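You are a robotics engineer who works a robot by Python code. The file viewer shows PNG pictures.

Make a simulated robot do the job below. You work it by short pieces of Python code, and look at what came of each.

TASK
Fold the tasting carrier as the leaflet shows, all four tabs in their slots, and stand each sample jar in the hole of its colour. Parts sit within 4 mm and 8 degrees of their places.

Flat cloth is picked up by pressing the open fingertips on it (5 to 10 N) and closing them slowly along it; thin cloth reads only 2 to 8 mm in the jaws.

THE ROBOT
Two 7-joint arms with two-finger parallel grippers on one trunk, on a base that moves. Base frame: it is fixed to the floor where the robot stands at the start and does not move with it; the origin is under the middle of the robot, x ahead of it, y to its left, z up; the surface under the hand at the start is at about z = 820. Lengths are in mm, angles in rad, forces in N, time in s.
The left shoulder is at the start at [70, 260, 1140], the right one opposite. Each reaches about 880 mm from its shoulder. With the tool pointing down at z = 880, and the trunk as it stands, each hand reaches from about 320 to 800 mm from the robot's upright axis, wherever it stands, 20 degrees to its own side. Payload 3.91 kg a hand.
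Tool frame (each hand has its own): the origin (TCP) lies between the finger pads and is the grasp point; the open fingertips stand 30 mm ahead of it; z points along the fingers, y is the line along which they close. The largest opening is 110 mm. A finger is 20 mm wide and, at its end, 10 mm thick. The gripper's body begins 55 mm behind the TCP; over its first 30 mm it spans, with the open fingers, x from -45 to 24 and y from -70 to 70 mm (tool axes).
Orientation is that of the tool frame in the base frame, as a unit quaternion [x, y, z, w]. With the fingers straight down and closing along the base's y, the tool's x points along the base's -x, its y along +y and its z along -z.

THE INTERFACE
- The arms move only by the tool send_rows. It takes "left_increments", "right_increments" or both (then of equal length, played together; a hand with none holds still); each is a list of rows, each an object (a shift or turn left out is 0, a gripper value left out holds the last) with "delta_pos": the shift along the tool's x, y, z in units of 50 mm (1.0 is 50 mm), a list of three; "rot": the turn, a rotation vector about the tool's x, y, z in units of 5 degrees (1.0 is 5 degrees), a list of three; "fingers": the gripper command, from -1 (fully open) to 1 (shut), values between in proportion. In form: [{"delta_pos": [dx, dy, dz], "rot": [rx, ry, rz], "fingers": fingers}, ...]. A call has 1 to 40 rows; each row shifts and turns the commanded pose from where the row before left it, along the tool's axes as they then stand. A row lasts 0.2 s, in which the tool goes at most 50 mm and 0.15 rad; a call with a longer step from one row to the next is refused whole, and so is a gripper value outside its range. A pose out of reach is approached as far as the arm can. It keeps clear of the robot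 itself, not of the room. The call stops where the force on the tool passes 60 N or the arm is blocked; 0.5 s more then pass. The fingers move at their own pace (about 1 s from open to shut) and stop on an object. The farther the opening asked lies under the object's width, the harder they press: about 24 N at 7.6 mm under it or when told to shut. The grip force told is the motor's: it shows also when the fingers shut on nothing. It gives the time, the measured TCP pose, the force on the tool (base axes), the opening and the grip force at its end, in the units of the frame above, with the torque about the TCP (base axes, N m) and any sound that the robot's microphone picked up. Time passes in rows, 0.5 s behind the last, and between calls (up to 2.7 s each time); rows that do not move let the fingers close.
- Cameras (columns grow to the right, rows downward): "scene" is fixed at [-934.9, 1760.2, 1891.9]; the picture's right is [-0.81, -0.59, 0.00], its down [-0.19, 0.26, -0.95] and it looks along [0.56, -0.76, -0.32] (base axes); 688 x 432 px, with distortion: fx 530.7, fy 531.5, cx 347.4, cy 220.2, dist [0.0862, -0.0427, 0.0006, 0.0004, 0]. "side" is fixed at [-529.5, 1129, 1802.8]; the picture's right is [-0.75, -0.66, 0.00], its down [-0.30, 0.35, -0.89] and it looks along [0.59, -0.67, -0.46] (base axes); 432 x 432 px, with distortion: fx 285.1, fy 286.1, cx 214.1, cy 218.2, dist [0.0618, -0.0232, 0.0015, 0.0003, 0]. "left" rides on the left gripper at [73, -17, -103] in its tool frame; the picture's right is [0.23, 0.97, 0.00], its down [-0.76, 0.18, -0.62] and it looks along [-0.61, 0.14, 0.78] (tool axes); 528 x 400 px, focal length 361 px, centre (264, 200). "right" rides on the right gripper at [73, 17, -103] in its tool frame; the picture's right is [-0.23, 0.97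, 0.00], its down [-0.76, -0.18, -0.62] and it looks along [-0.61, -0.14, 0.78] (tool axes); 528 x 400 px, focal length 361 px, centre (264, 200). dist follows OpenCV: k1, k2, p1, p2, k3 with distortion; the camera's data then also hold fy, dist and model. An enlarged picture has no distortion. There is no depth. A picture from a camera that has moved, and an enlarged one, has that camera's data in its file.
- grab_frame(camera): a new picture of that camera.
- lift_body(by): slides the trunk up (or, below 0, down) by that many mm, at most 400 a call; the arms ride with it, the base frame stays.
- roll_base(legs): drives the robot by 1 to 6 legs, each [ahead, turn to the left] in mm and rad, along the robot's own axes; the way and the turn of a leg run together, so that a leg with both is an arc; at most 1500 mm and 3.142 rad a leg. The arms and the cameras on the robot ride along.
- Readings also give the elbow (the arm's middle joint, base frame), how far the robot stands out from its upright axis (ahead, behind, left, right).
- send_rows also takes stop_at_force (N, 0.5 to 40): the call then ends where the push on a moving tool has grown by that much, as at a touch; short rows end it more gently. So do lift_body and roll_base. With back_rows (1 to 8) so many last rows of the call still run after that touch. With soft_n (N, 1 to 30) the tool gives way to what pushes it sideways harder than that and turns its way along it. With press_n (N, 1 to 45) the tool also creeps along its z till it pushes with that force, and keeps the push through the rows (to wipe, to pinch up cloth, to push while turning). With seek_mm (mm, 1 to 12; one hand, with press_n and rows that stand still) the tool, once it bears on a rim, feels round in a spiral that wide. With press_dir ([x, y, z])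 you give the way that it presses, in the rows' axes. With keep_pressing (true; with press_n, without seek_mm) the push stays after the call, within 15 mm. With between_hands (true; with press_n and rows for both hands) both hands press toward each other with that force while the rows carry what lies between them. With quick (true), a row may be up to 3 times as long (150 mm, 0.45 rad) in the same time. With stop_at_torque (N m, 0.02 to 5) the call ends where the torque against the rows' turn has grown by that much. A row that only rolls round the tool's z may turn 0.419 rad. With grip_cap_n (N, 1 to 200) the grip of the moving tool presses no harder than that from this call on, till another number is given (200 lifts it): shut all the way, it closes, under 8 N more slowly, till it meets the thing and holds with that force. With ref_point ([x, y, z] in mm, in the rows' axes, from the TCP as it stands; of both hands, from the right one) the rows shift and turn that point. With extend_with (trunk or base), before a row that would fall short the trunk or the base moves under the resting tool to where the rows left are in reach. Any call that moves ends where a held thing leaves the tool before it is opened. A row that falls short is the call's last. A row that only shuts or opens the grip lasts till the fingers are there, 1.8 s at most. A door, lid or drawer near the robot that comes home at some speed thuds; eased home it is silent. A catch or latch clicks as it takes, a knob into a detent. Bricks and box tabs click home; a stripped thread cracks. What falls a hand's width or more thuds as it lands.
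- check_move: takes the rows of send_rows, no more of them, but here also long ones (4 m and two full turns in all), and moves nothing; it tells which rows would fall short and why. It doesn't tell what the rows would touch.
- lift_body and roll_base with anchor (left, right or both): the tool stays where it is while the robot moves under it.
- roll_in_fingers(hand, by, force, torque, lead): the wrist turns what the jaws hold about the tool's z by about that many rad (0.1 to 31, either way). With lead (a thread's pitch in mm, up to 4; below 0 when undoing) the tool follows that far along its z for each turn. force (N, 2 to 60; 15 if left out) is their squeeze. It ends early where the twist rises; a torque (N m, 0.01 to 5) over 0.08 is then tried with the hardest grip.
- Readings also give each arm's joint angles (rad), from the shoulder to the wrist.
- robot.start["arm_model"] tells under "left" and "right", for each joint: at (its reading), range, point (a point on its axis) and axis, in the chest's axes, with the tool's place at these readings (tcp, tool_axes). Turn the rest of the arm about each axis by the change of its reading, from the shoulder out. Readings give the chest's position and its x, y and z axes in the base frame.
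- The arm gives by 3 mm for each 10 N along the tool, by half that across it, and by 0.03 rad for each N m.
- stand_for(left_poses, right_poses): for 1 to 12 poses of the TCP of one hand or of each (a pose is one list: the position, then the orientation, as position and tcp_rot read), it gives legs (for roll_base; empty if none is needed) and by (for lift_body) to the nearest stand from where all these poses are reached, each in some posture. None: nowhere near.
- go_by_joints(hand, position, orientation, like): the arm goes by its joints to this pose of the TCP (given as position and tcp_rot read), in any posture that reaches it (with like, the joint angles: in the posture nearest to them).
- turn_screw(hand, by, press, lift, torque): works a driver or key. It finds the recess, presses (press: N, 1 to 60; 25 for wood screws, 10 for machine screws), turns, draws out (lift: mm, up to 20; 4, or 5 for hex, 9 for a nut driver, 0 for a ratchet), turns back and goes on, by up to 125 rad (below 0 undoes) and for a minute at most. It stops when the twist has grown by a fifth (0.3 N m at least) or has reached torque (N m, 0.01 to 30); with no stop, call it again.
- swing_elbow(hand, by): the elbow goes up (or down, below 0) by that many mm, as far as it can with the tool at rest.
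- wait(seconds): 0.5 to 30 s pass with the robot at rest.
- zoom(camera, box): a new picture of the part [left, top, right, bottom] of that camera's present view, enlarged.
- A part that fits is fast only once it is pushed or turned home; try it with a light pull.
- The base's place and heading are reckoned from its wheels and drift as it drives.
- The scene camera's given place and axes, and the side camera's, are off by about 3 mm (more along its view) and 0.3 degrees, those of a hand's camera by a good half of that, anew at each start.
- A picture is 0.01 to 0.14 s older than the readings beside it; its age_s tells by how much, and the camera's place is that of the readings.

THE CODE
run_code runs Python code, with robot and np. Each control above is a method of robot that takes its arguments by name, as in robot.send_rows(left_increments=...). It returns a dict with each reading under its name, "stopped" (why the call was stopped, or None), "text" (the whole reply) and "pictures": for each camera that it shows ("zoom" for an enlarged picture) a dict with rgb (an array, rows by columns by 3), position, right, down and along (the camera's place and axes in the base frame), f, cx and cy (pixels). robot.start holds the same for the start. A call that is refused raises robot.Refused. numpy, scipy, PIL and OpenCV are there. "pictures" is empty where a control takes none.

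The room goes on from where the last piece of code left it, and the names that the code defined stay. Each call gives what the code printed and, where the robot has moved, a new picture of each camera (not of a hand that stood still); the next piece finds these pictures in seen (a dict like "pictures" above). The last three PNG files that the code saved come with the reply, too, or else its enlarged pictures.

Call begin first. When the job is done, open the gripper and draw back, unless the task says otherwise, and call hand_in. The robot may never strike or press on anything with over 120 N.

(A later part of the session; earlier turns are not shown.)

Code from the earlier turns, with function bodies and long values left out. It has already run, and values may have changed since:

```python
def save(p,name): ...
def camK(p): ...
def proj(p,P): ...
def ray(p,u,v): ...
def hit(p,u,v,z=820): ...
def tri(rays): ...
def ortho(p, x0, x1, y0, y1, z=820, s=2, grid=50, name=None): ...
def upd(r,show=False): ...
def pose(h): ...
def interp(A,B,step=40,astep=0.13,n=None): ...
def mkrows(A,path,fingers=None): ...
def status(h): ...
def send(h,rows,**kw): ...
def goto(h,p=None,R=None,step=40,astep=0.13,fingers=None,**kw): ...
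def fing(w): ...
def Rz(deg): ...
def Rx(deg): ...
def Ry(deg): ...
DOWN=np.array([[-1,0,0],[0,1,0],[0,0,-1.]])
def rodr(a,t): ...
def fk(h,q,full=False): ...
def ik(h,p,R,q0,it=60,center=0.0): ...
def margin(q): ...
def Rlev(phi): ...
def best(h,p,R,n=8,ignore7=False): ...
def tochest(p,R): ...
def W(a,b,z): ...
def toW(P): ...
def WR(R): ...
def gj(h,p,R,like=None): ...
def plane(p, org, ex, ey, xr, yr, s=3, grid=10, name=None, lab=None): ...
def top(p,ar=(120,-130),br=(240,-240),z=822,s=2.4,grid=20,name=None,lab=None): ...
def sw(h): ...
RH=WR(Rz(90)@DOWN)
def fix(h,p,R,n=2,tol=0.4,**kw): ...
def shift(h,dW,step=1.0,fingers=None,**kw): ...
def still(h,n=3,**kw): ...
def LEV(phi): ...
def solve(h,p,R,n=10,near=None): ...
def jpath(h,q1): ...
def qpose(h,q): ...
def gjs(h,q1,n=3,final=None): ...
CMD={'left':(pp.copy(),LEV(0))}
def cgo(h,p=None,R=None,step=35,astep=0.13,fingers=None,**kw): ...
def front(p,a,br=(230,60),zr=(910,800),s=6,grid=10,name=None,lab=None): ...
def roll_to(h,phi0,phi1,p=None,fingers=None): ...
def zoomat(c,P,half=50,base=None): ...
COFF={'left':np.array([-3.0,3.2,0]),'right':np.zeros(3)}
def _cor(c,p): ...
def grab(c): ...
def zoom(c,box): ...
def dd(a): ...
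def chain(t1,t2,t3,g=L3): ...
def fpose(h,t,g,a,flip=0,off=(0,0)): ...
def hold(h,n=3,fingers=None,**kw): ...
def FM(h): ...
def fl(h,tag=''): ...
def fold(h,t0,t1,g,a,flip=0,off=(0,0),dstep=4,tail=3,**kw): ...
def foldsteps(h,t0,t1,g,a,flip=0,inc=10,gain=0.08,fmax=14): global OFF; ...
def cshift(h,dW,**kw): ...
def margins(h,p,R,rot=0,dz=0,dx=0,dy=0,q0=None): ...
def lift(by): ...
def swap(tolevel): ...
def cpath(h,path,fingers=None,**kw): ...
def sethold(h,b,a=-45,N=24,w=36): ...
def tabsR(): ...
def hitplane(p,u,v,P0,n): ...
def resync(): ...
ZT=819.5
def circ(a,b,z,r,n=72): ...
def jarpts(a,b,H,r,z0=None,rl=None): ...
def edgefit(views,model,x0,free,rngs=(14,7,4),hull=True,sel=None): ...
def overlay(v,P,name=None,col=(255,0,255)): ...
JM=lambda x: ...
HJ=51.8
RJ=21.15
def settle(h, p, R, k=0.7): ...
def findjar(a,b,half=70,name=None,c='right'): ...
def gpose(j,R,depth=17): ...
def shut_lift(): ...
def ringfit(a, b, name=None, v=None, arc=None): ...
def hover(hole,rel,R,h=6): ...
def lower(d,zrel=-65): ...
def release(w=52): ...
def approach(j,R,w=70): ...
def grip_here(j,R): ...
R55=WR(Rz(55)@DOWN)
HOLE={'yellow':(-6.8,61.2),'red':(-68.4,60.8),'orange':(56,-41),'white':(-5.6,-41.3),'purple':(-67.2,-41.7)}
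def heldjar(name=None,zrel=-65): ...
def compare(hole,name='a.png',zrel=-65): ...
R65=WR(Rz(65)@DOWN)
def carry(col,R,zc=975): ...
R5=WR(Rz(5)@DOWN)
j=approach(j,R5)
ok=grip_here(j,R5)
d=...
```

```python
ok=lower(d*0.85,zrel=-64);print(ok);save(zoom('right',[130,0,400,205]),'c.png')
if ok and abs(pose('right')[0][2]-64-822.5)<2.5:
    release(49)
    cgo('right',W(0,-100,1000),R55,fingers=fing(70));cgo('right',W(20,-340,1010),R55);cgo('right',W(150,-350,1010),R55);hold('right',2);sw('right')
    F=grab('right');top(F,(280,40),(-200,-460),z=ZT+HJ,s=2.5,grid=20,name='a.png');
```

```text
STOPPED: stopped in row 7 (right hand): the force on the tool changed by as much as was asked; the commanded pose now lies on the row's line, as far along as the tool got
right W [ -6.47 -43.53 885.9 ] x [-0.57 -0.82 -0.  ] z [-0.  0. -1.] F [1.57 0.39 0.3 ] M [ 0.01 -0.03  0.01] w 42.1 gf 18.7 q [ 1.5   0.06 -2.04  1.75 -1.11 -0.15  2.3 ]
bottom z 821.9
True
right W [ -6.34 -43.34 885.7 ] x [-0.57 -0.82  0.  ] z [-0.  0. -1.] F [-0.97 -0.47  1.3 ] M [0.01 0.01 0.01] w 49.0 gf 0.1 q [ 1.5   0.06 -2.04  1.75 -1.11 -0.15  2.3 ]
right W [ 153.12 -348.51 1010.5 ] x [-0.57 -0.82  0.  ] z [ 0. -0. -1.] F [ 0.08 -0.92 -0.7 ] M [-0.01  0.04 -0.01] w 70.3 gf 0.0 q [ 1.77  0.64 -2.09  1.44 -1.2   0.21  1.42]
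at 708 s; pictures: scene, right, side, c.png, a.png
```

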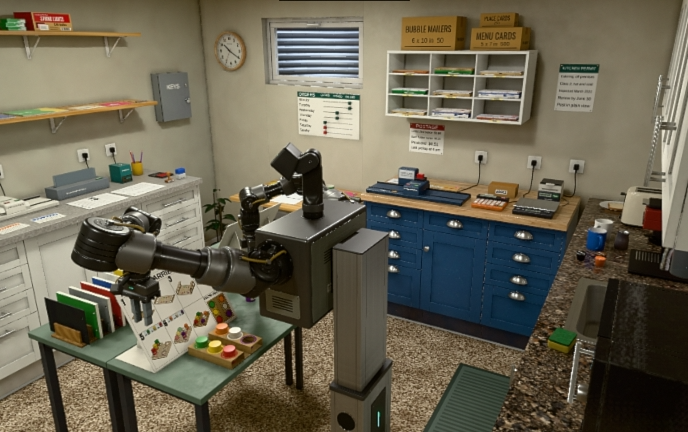

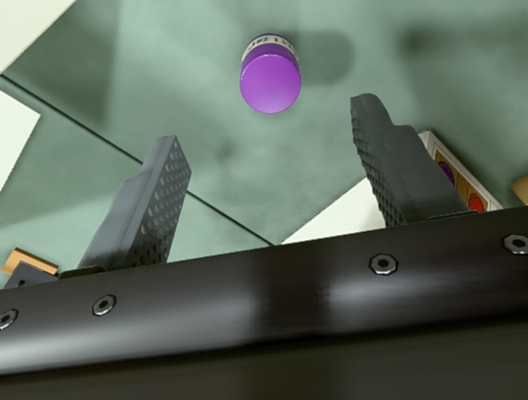

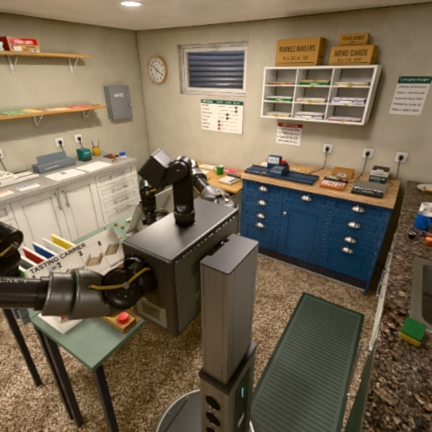

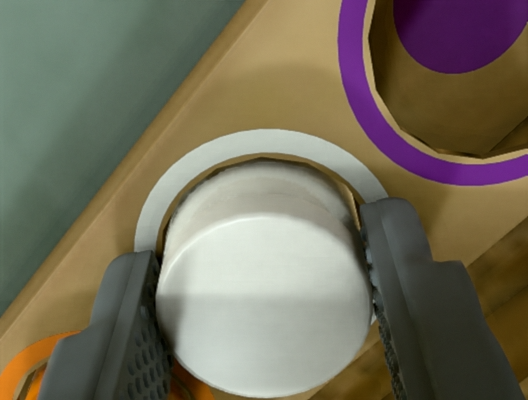

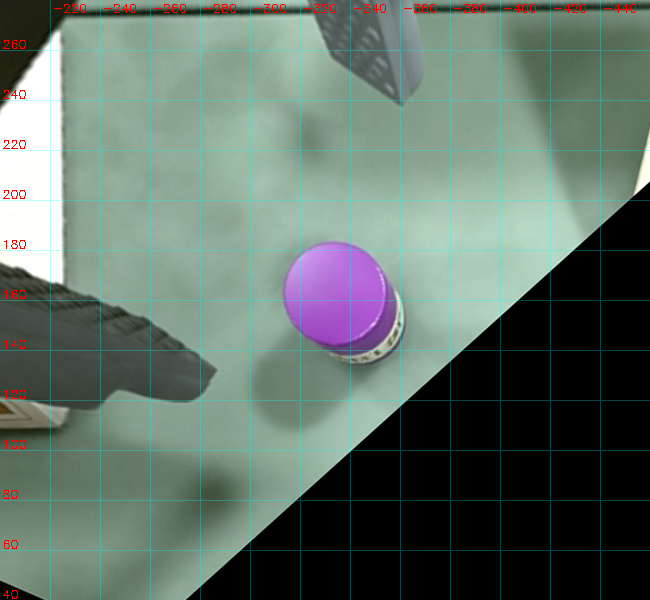

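```python
j,e,n=findjar(162.5,-334,half=60)
j=approach(j,R55)
ok=grip_here(j,R55);print(ok)
if ok: d,x=carry('purple',R65)
```

```text
jar [ 163.16 -333.17] res 1.45 72
jar [ 164.75 -332.76] res 1.49 72
right W [ 166.28 -332.75  922.1 ] x [-0.57 -0.82  0.  ] z [ 0. -0. -1.] F [-0.08 -0.59  0.6 ] M [0.01 0.01 0.01] w 70.3 gf 0.1 q [ 1.61  0.54 -2.15  1.29 -1.04  0.18  1.41]
jar [ 165.23 -333.51] res 1.31 72
jar [ 164.43 -333.04] res 1.0 72
right W [ 166.2  -334.05  885.4 ] x [-0.57 -0.82  0.  ] z [-0. -0. -1.] F [-0.03  0.51 -0.3 ] M [0.03 0.04 0.  ] w 42.0 gf 18.4 q [ 1.54  0.52 -2.16  1.22 -0.99  0.17  1.38]
right W [ 165.96 -332.9   896.9 ] x [-0.57 -0.82  0.  ] z [-0. -0. -1.] F [-0.1   0.01 -1.5 ] M [0.01 0.01 0.01] w 42.0 gf 17.8 q [ 1.56  0.53 -2.15  1.24 -1.01  0.17  1.39]
True
right W [-67.02 -42.7  922.2 ] x [-0.43 -0.91  0.  ] z [-0. -0. -1.] F [ 0.27  0.47 -0.9 ] M [ 0.01 -0.02  0.  ] w 42.0 gf 18.1 q [ 1.54  0.04 -2.    2.01 -1.18 -0.2   2.39]
ring [-67.24 -41.58] res 0.03 34
jar [-65.77 -42.35 856.69] res 1.35 tool [ 0.41 -1.02 65.  ] need [-1.47  0.77]
at 731 s; pictures: scene, right, side, b.png, a.png
```

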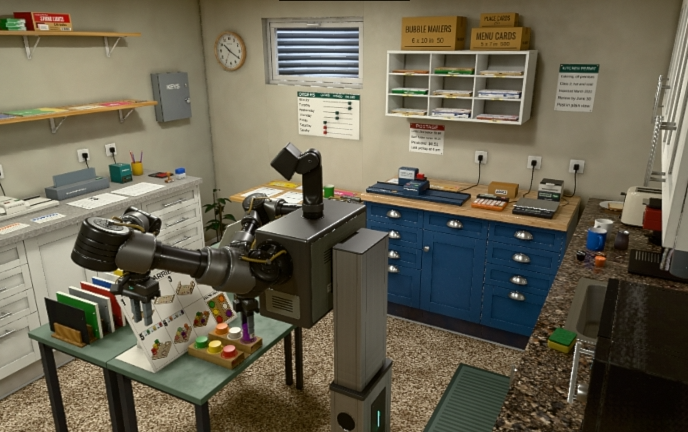

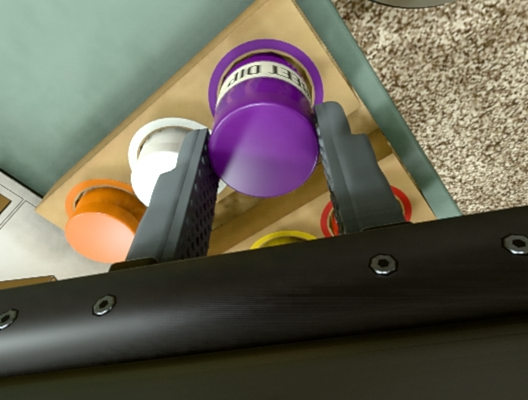

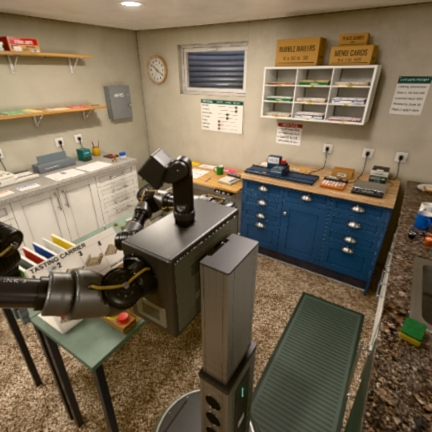

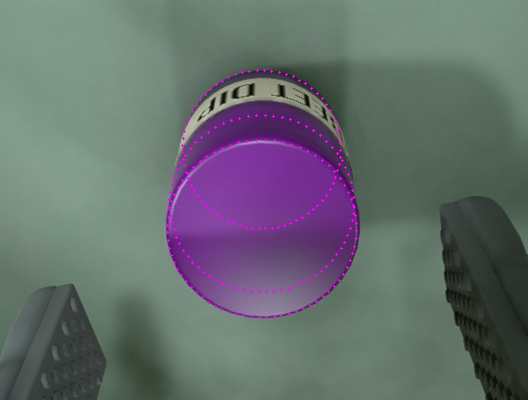

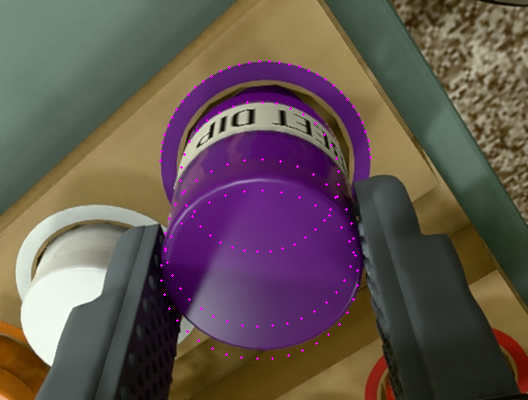

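```python
def compare2(hole,tx,name='a.png',zrel=-65):
    v=zoom('right',[120,5,410,225]);R=CMD['right'][1]
    p=np.array(v['position'])-R@(np.array([73,17,-103.])+COFF['right'])
    tip=toW(p+R@np.array([tx,0,30]));M=lambda x:jarpts(x[0],x[1],x[2],x[3],z0=x[4])
    xj,e,n=edgefit([v],M,[tip[0],tip[1],HJ,RJ,p[2]+zrel],[0,1],rngs=(4,3,3))
    x,v,P=ringfit(*hole,v=v);overlay(v,np.vstack([P,M(xj)[::2]]),name,col=(0,255,0))
    print('jar',xj[[0,1,4]],'res',round(e,2),'tool',R.T@(W(xj[0],xj[1],xj[4])-p),'need',x-xj[:2]);return x-xj[:2],x
d,x=compare2(x,2.6)
```

```text
ring [-67.24 -41.59] res 0.04 34
jar [-67.81 -43.92 856.69] res 0.59 tool [ 2.69  0.16 65.  ] need [0.57 2.34]
at 731 s; pictures: a.png
```

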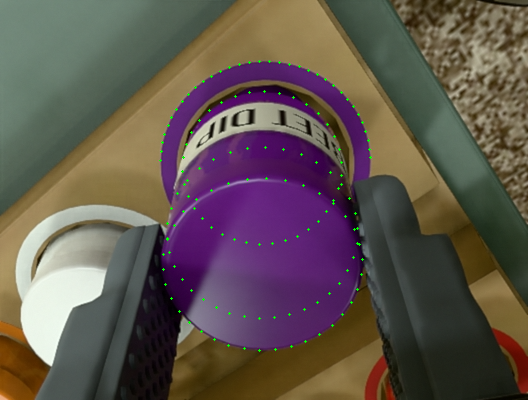

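```python
cshift('right',[0.5,2.0,0],step=1);hold('right',2)
d,x=compare2(x,2.5,zrel=-65.5)
if np.linalg.norm(d)<1.5:
    ok=lower(d*0.6,zrel=-65.5);print(ok);save(zoom('right',[130,0,400,205]),'c.png')
    if ok and abs(pose('right')[0][2]-65.5-822.5)<2.5:
        release(48);cgo('right',W(-60,-60,1020),R65,fingers=fing(110));hold('right',3);sw('right')
```

```text
ring [-67.74 -41.15] res 0.01 34
jar [-67.52 -41.71 856.89] res 0.59 tool [ 2.06  0.27 65.5 ] need [-0.22  0.56]
STOPPED: stopped in row 8 (right hand): the force on the tool changed by as much as was asked; the commanded pose now lies on the row's line, as far along as the tool got
right W [-65.8  -39.74 887.5 ] x [-0.43 -0.91  0.  ] z [-0. -0. -1.] F [-0.48 -0.54  0.  ] M [-0.06 -0.   -0.01] w 42.0 gf 18.2 q [ 1.47  0.03 -2.04  1.93 -1.16 -0.26  2.33]
bottom z 822.0
True
right W [-65.68 -39.55 887.4 ] x [-0.43 -0.91  0.  ] z [-0.01 -0.   -1.  ] F [-0.2   0.03 -0.3 ] M [0.02 0.01 0.02] w 48.0 gf 0.1 q [ 1.47  0.03 -2.04  1.93 -1.16 -0.26  2.33]
right W [ -58.69  -60.8  1019.7 ] x [-0.42 -0.91  0.  ] z [ 0.   -0.01 -1.  ] F [-0.68 -0.51 -0.1 ] M [-0.03 -0.01 -0.01] w 109.4 gf 0.1 q [ 1.78  0.1  -1.91  2.17 -1.19 -0.    2.49]
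at 746 s; pictures: scene, right, side, a.png, c.png
```

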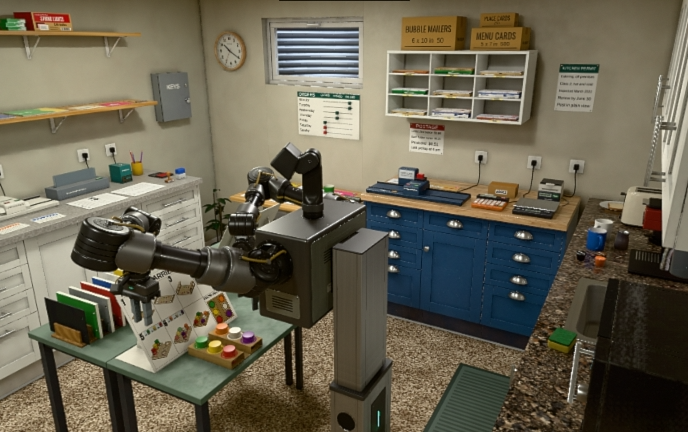

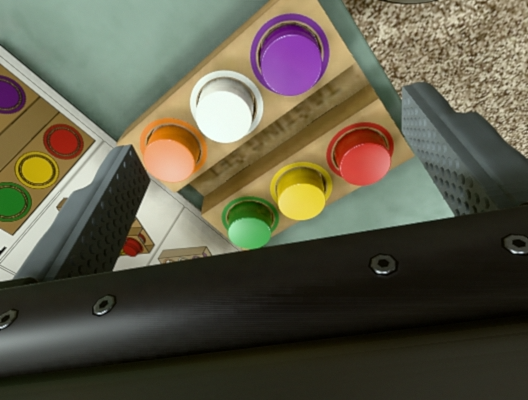

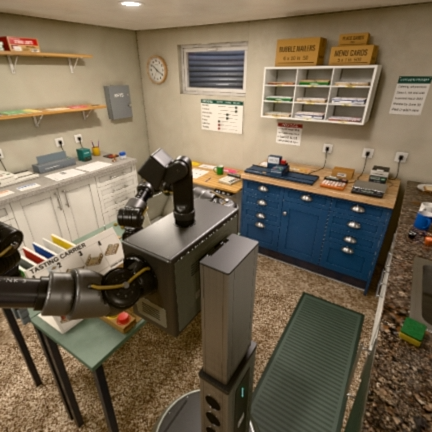

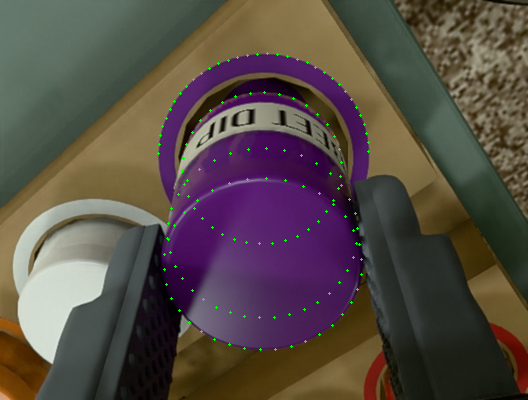

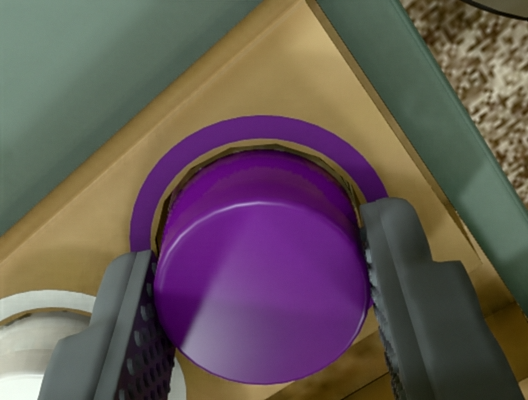

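```python
HOLE['green']=(54.8,61.6)
v=zoom('right',[110,0,440,255]);allP=[]
for c,h in HOLE.items():
    x,_,P=ringfit(*h,v=v,arc=75)
    cpos=toW(v['position']);ang=np.arctan2(cpos[1]-h[1],cpos[0]-h[0]);t=np.arange(72)*2*np.pi/72
    far=np.abs((t-ang+np.pi)%(2*np.pi)-np.pi)>np.radians(70)
    M=lambda y:circ(y[0],y[1],822.4+HJ-0.5,RJ-0.7)
    y,e,n=edgefit([v],M,list(x),[0,1],rngs=(5,3,2),hull=False,sel=lambda i:far[i])
    print(c,'lid - ring',(y-x).round(1),round(e,2));allP+=[P[::2],M(y)[::2]]
overlay(v,np.vstack(allP),'a.png',col=(0,255,255))
cgo('right',W(-10,40,1000),RH);hold('right',2)
save(zoomat('right',W(-6,28,823),85),'b.png')
save(zoom('scene',[180,310,275,375]),'c.png')
```

```text
ring [-6.87 62.25] res 0.03 30
yellow lid - ring [ 0.8 -0.7] 0.02
ring [-68.64  62.01] res 0.03 30
red lid - ring [-0.3 -1.1] 0.05
ring [ 55.46 -40.08] res 0.08 30
orange lid - ring [-0.8 -0.6] 0.46
ring [ -6.32 -40.51] res 0.01 30
white lid - ring [ 0.3 -0.7] 0.47
ring [-67.97 -40.79] res 0.0 30
purple lid - ring [-0.1 -0.1] 0.06
ring [55.08 62.72] res 0.07 30
green lid - ring [-0.4 -0.3] 0.42
at 748 s; pictures: scene, right, side, a.png, b.png, c.png
```

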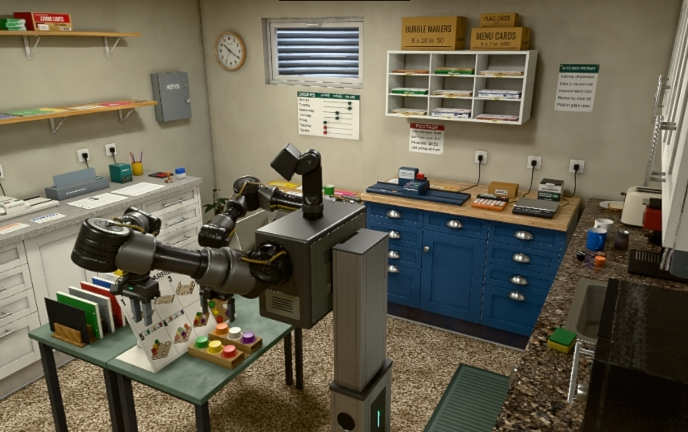

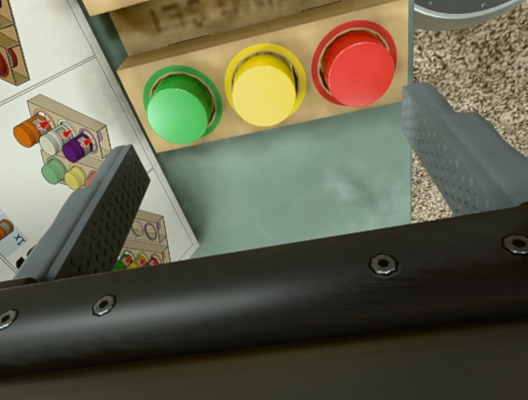

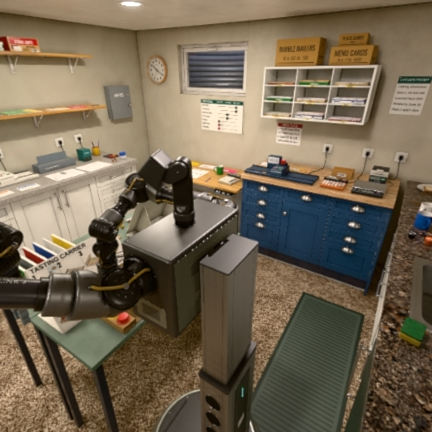

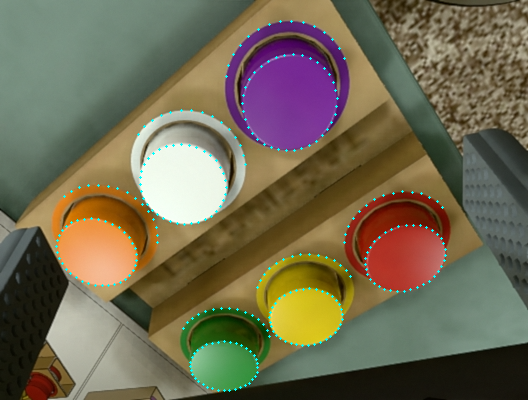

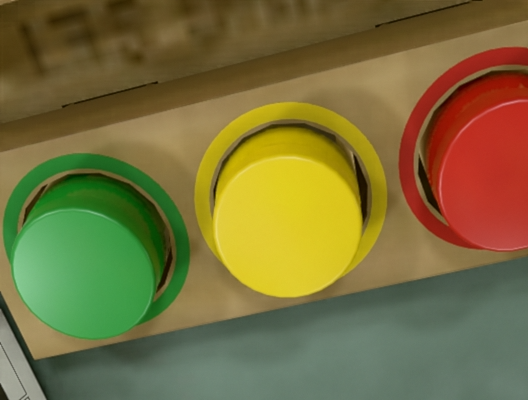

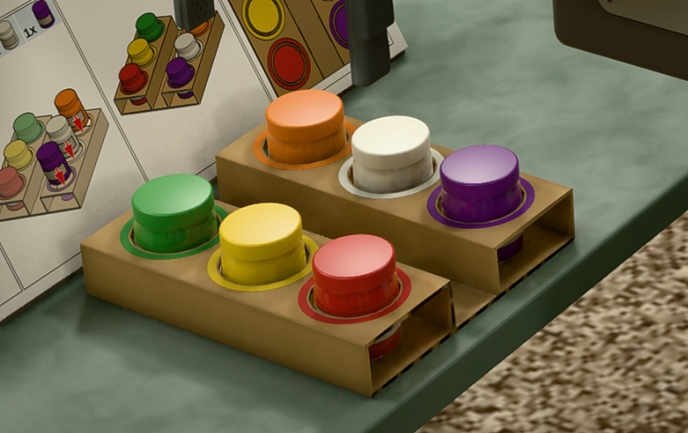

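```python
cgo('right',W(-20,-20,1050),RH);cgo('right',W(-30,-280,1100),RH);hold('left',6,-1)
r=upd(robot.lift_body(by=110));r=upd(robot.roll_base(legs=[[-130,0]]));resync()
r=upd(robot.wait(seconds=3));sw('right');sw('left');print([l for l in r['text'].split('\n') if 'heard' in l])
save(zoom('scene',[10,180,400,432]),'a.png');save(zoom('scene',[180,310,275,375]),'b.png')
save(zoom('scene',[220,220,370,330]),'c.png')
```

```text
right W [-160.48 -281.42 1211.8 ] x [ 0.01 -1.    0.  ] z [-0. -0. -1.] F [-0.04  0.41 -0.1 ] M [0.02 0.02 0.  ] w 109.4 gf 0.0 q [ 2.07  0.77 -2.02  2.34 -1.26  0.2   1.54]
left W [-189.34  372.95 1268.3 ] x [-0.01  1.    0.  ] z [ 0.  0. -1.] F [ 0.04 -1.22 -0.4 ] M [ 0.02  0.01 -0.03] w 109.9 gf 0.0 q [ 2.39  0.98 -2.2   2.32 -1.34  0.37  1.24]
[]
at 761 s; pictures: scene, right, left, side, a.png, b.png, c.png
```

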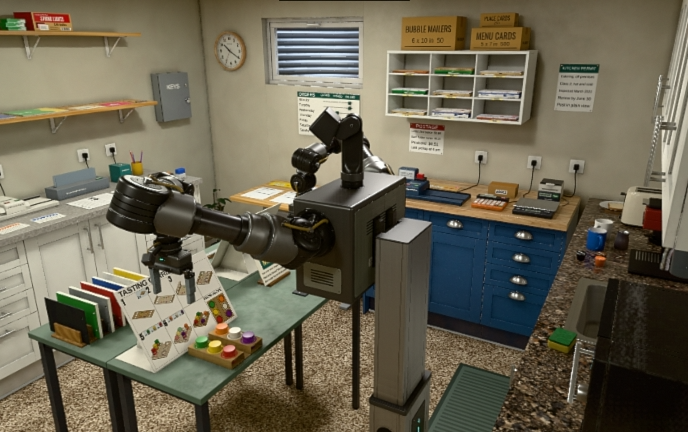

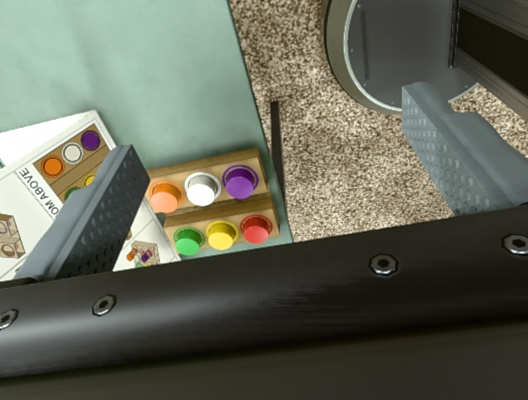

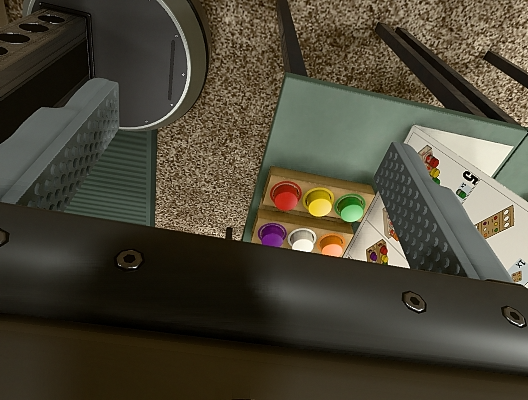

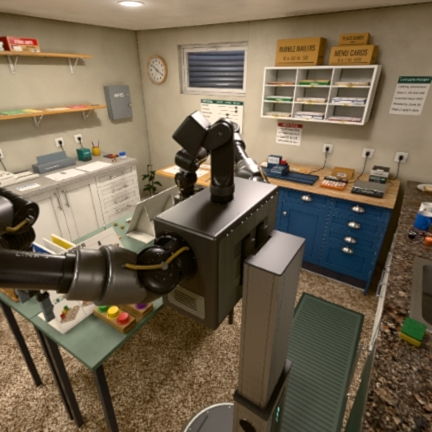

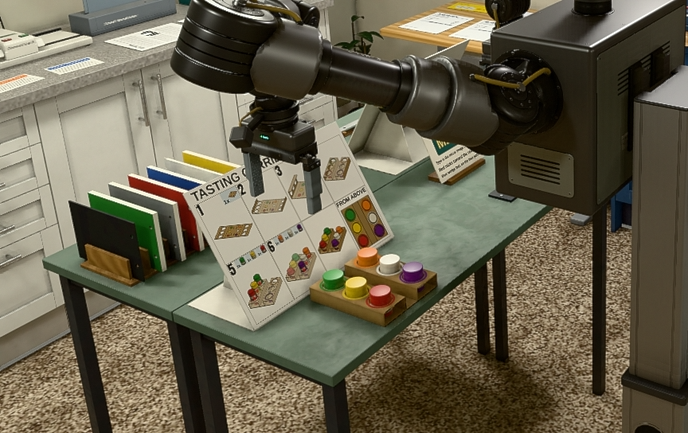

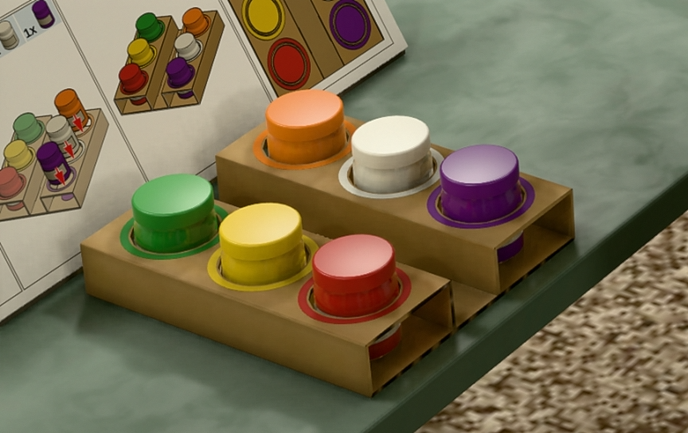

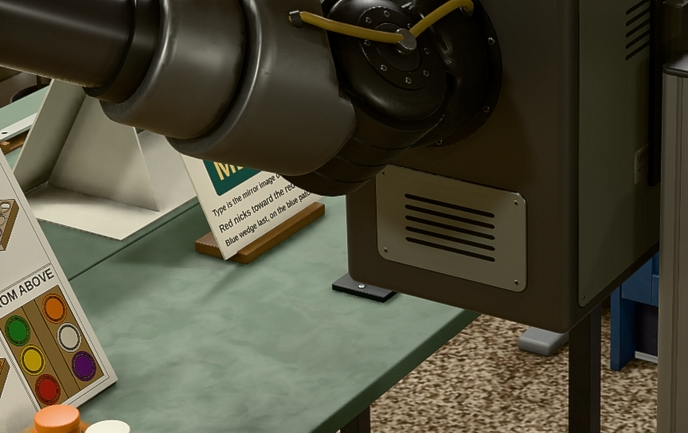

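Request:
hand_in()

```text
Handed in.
```

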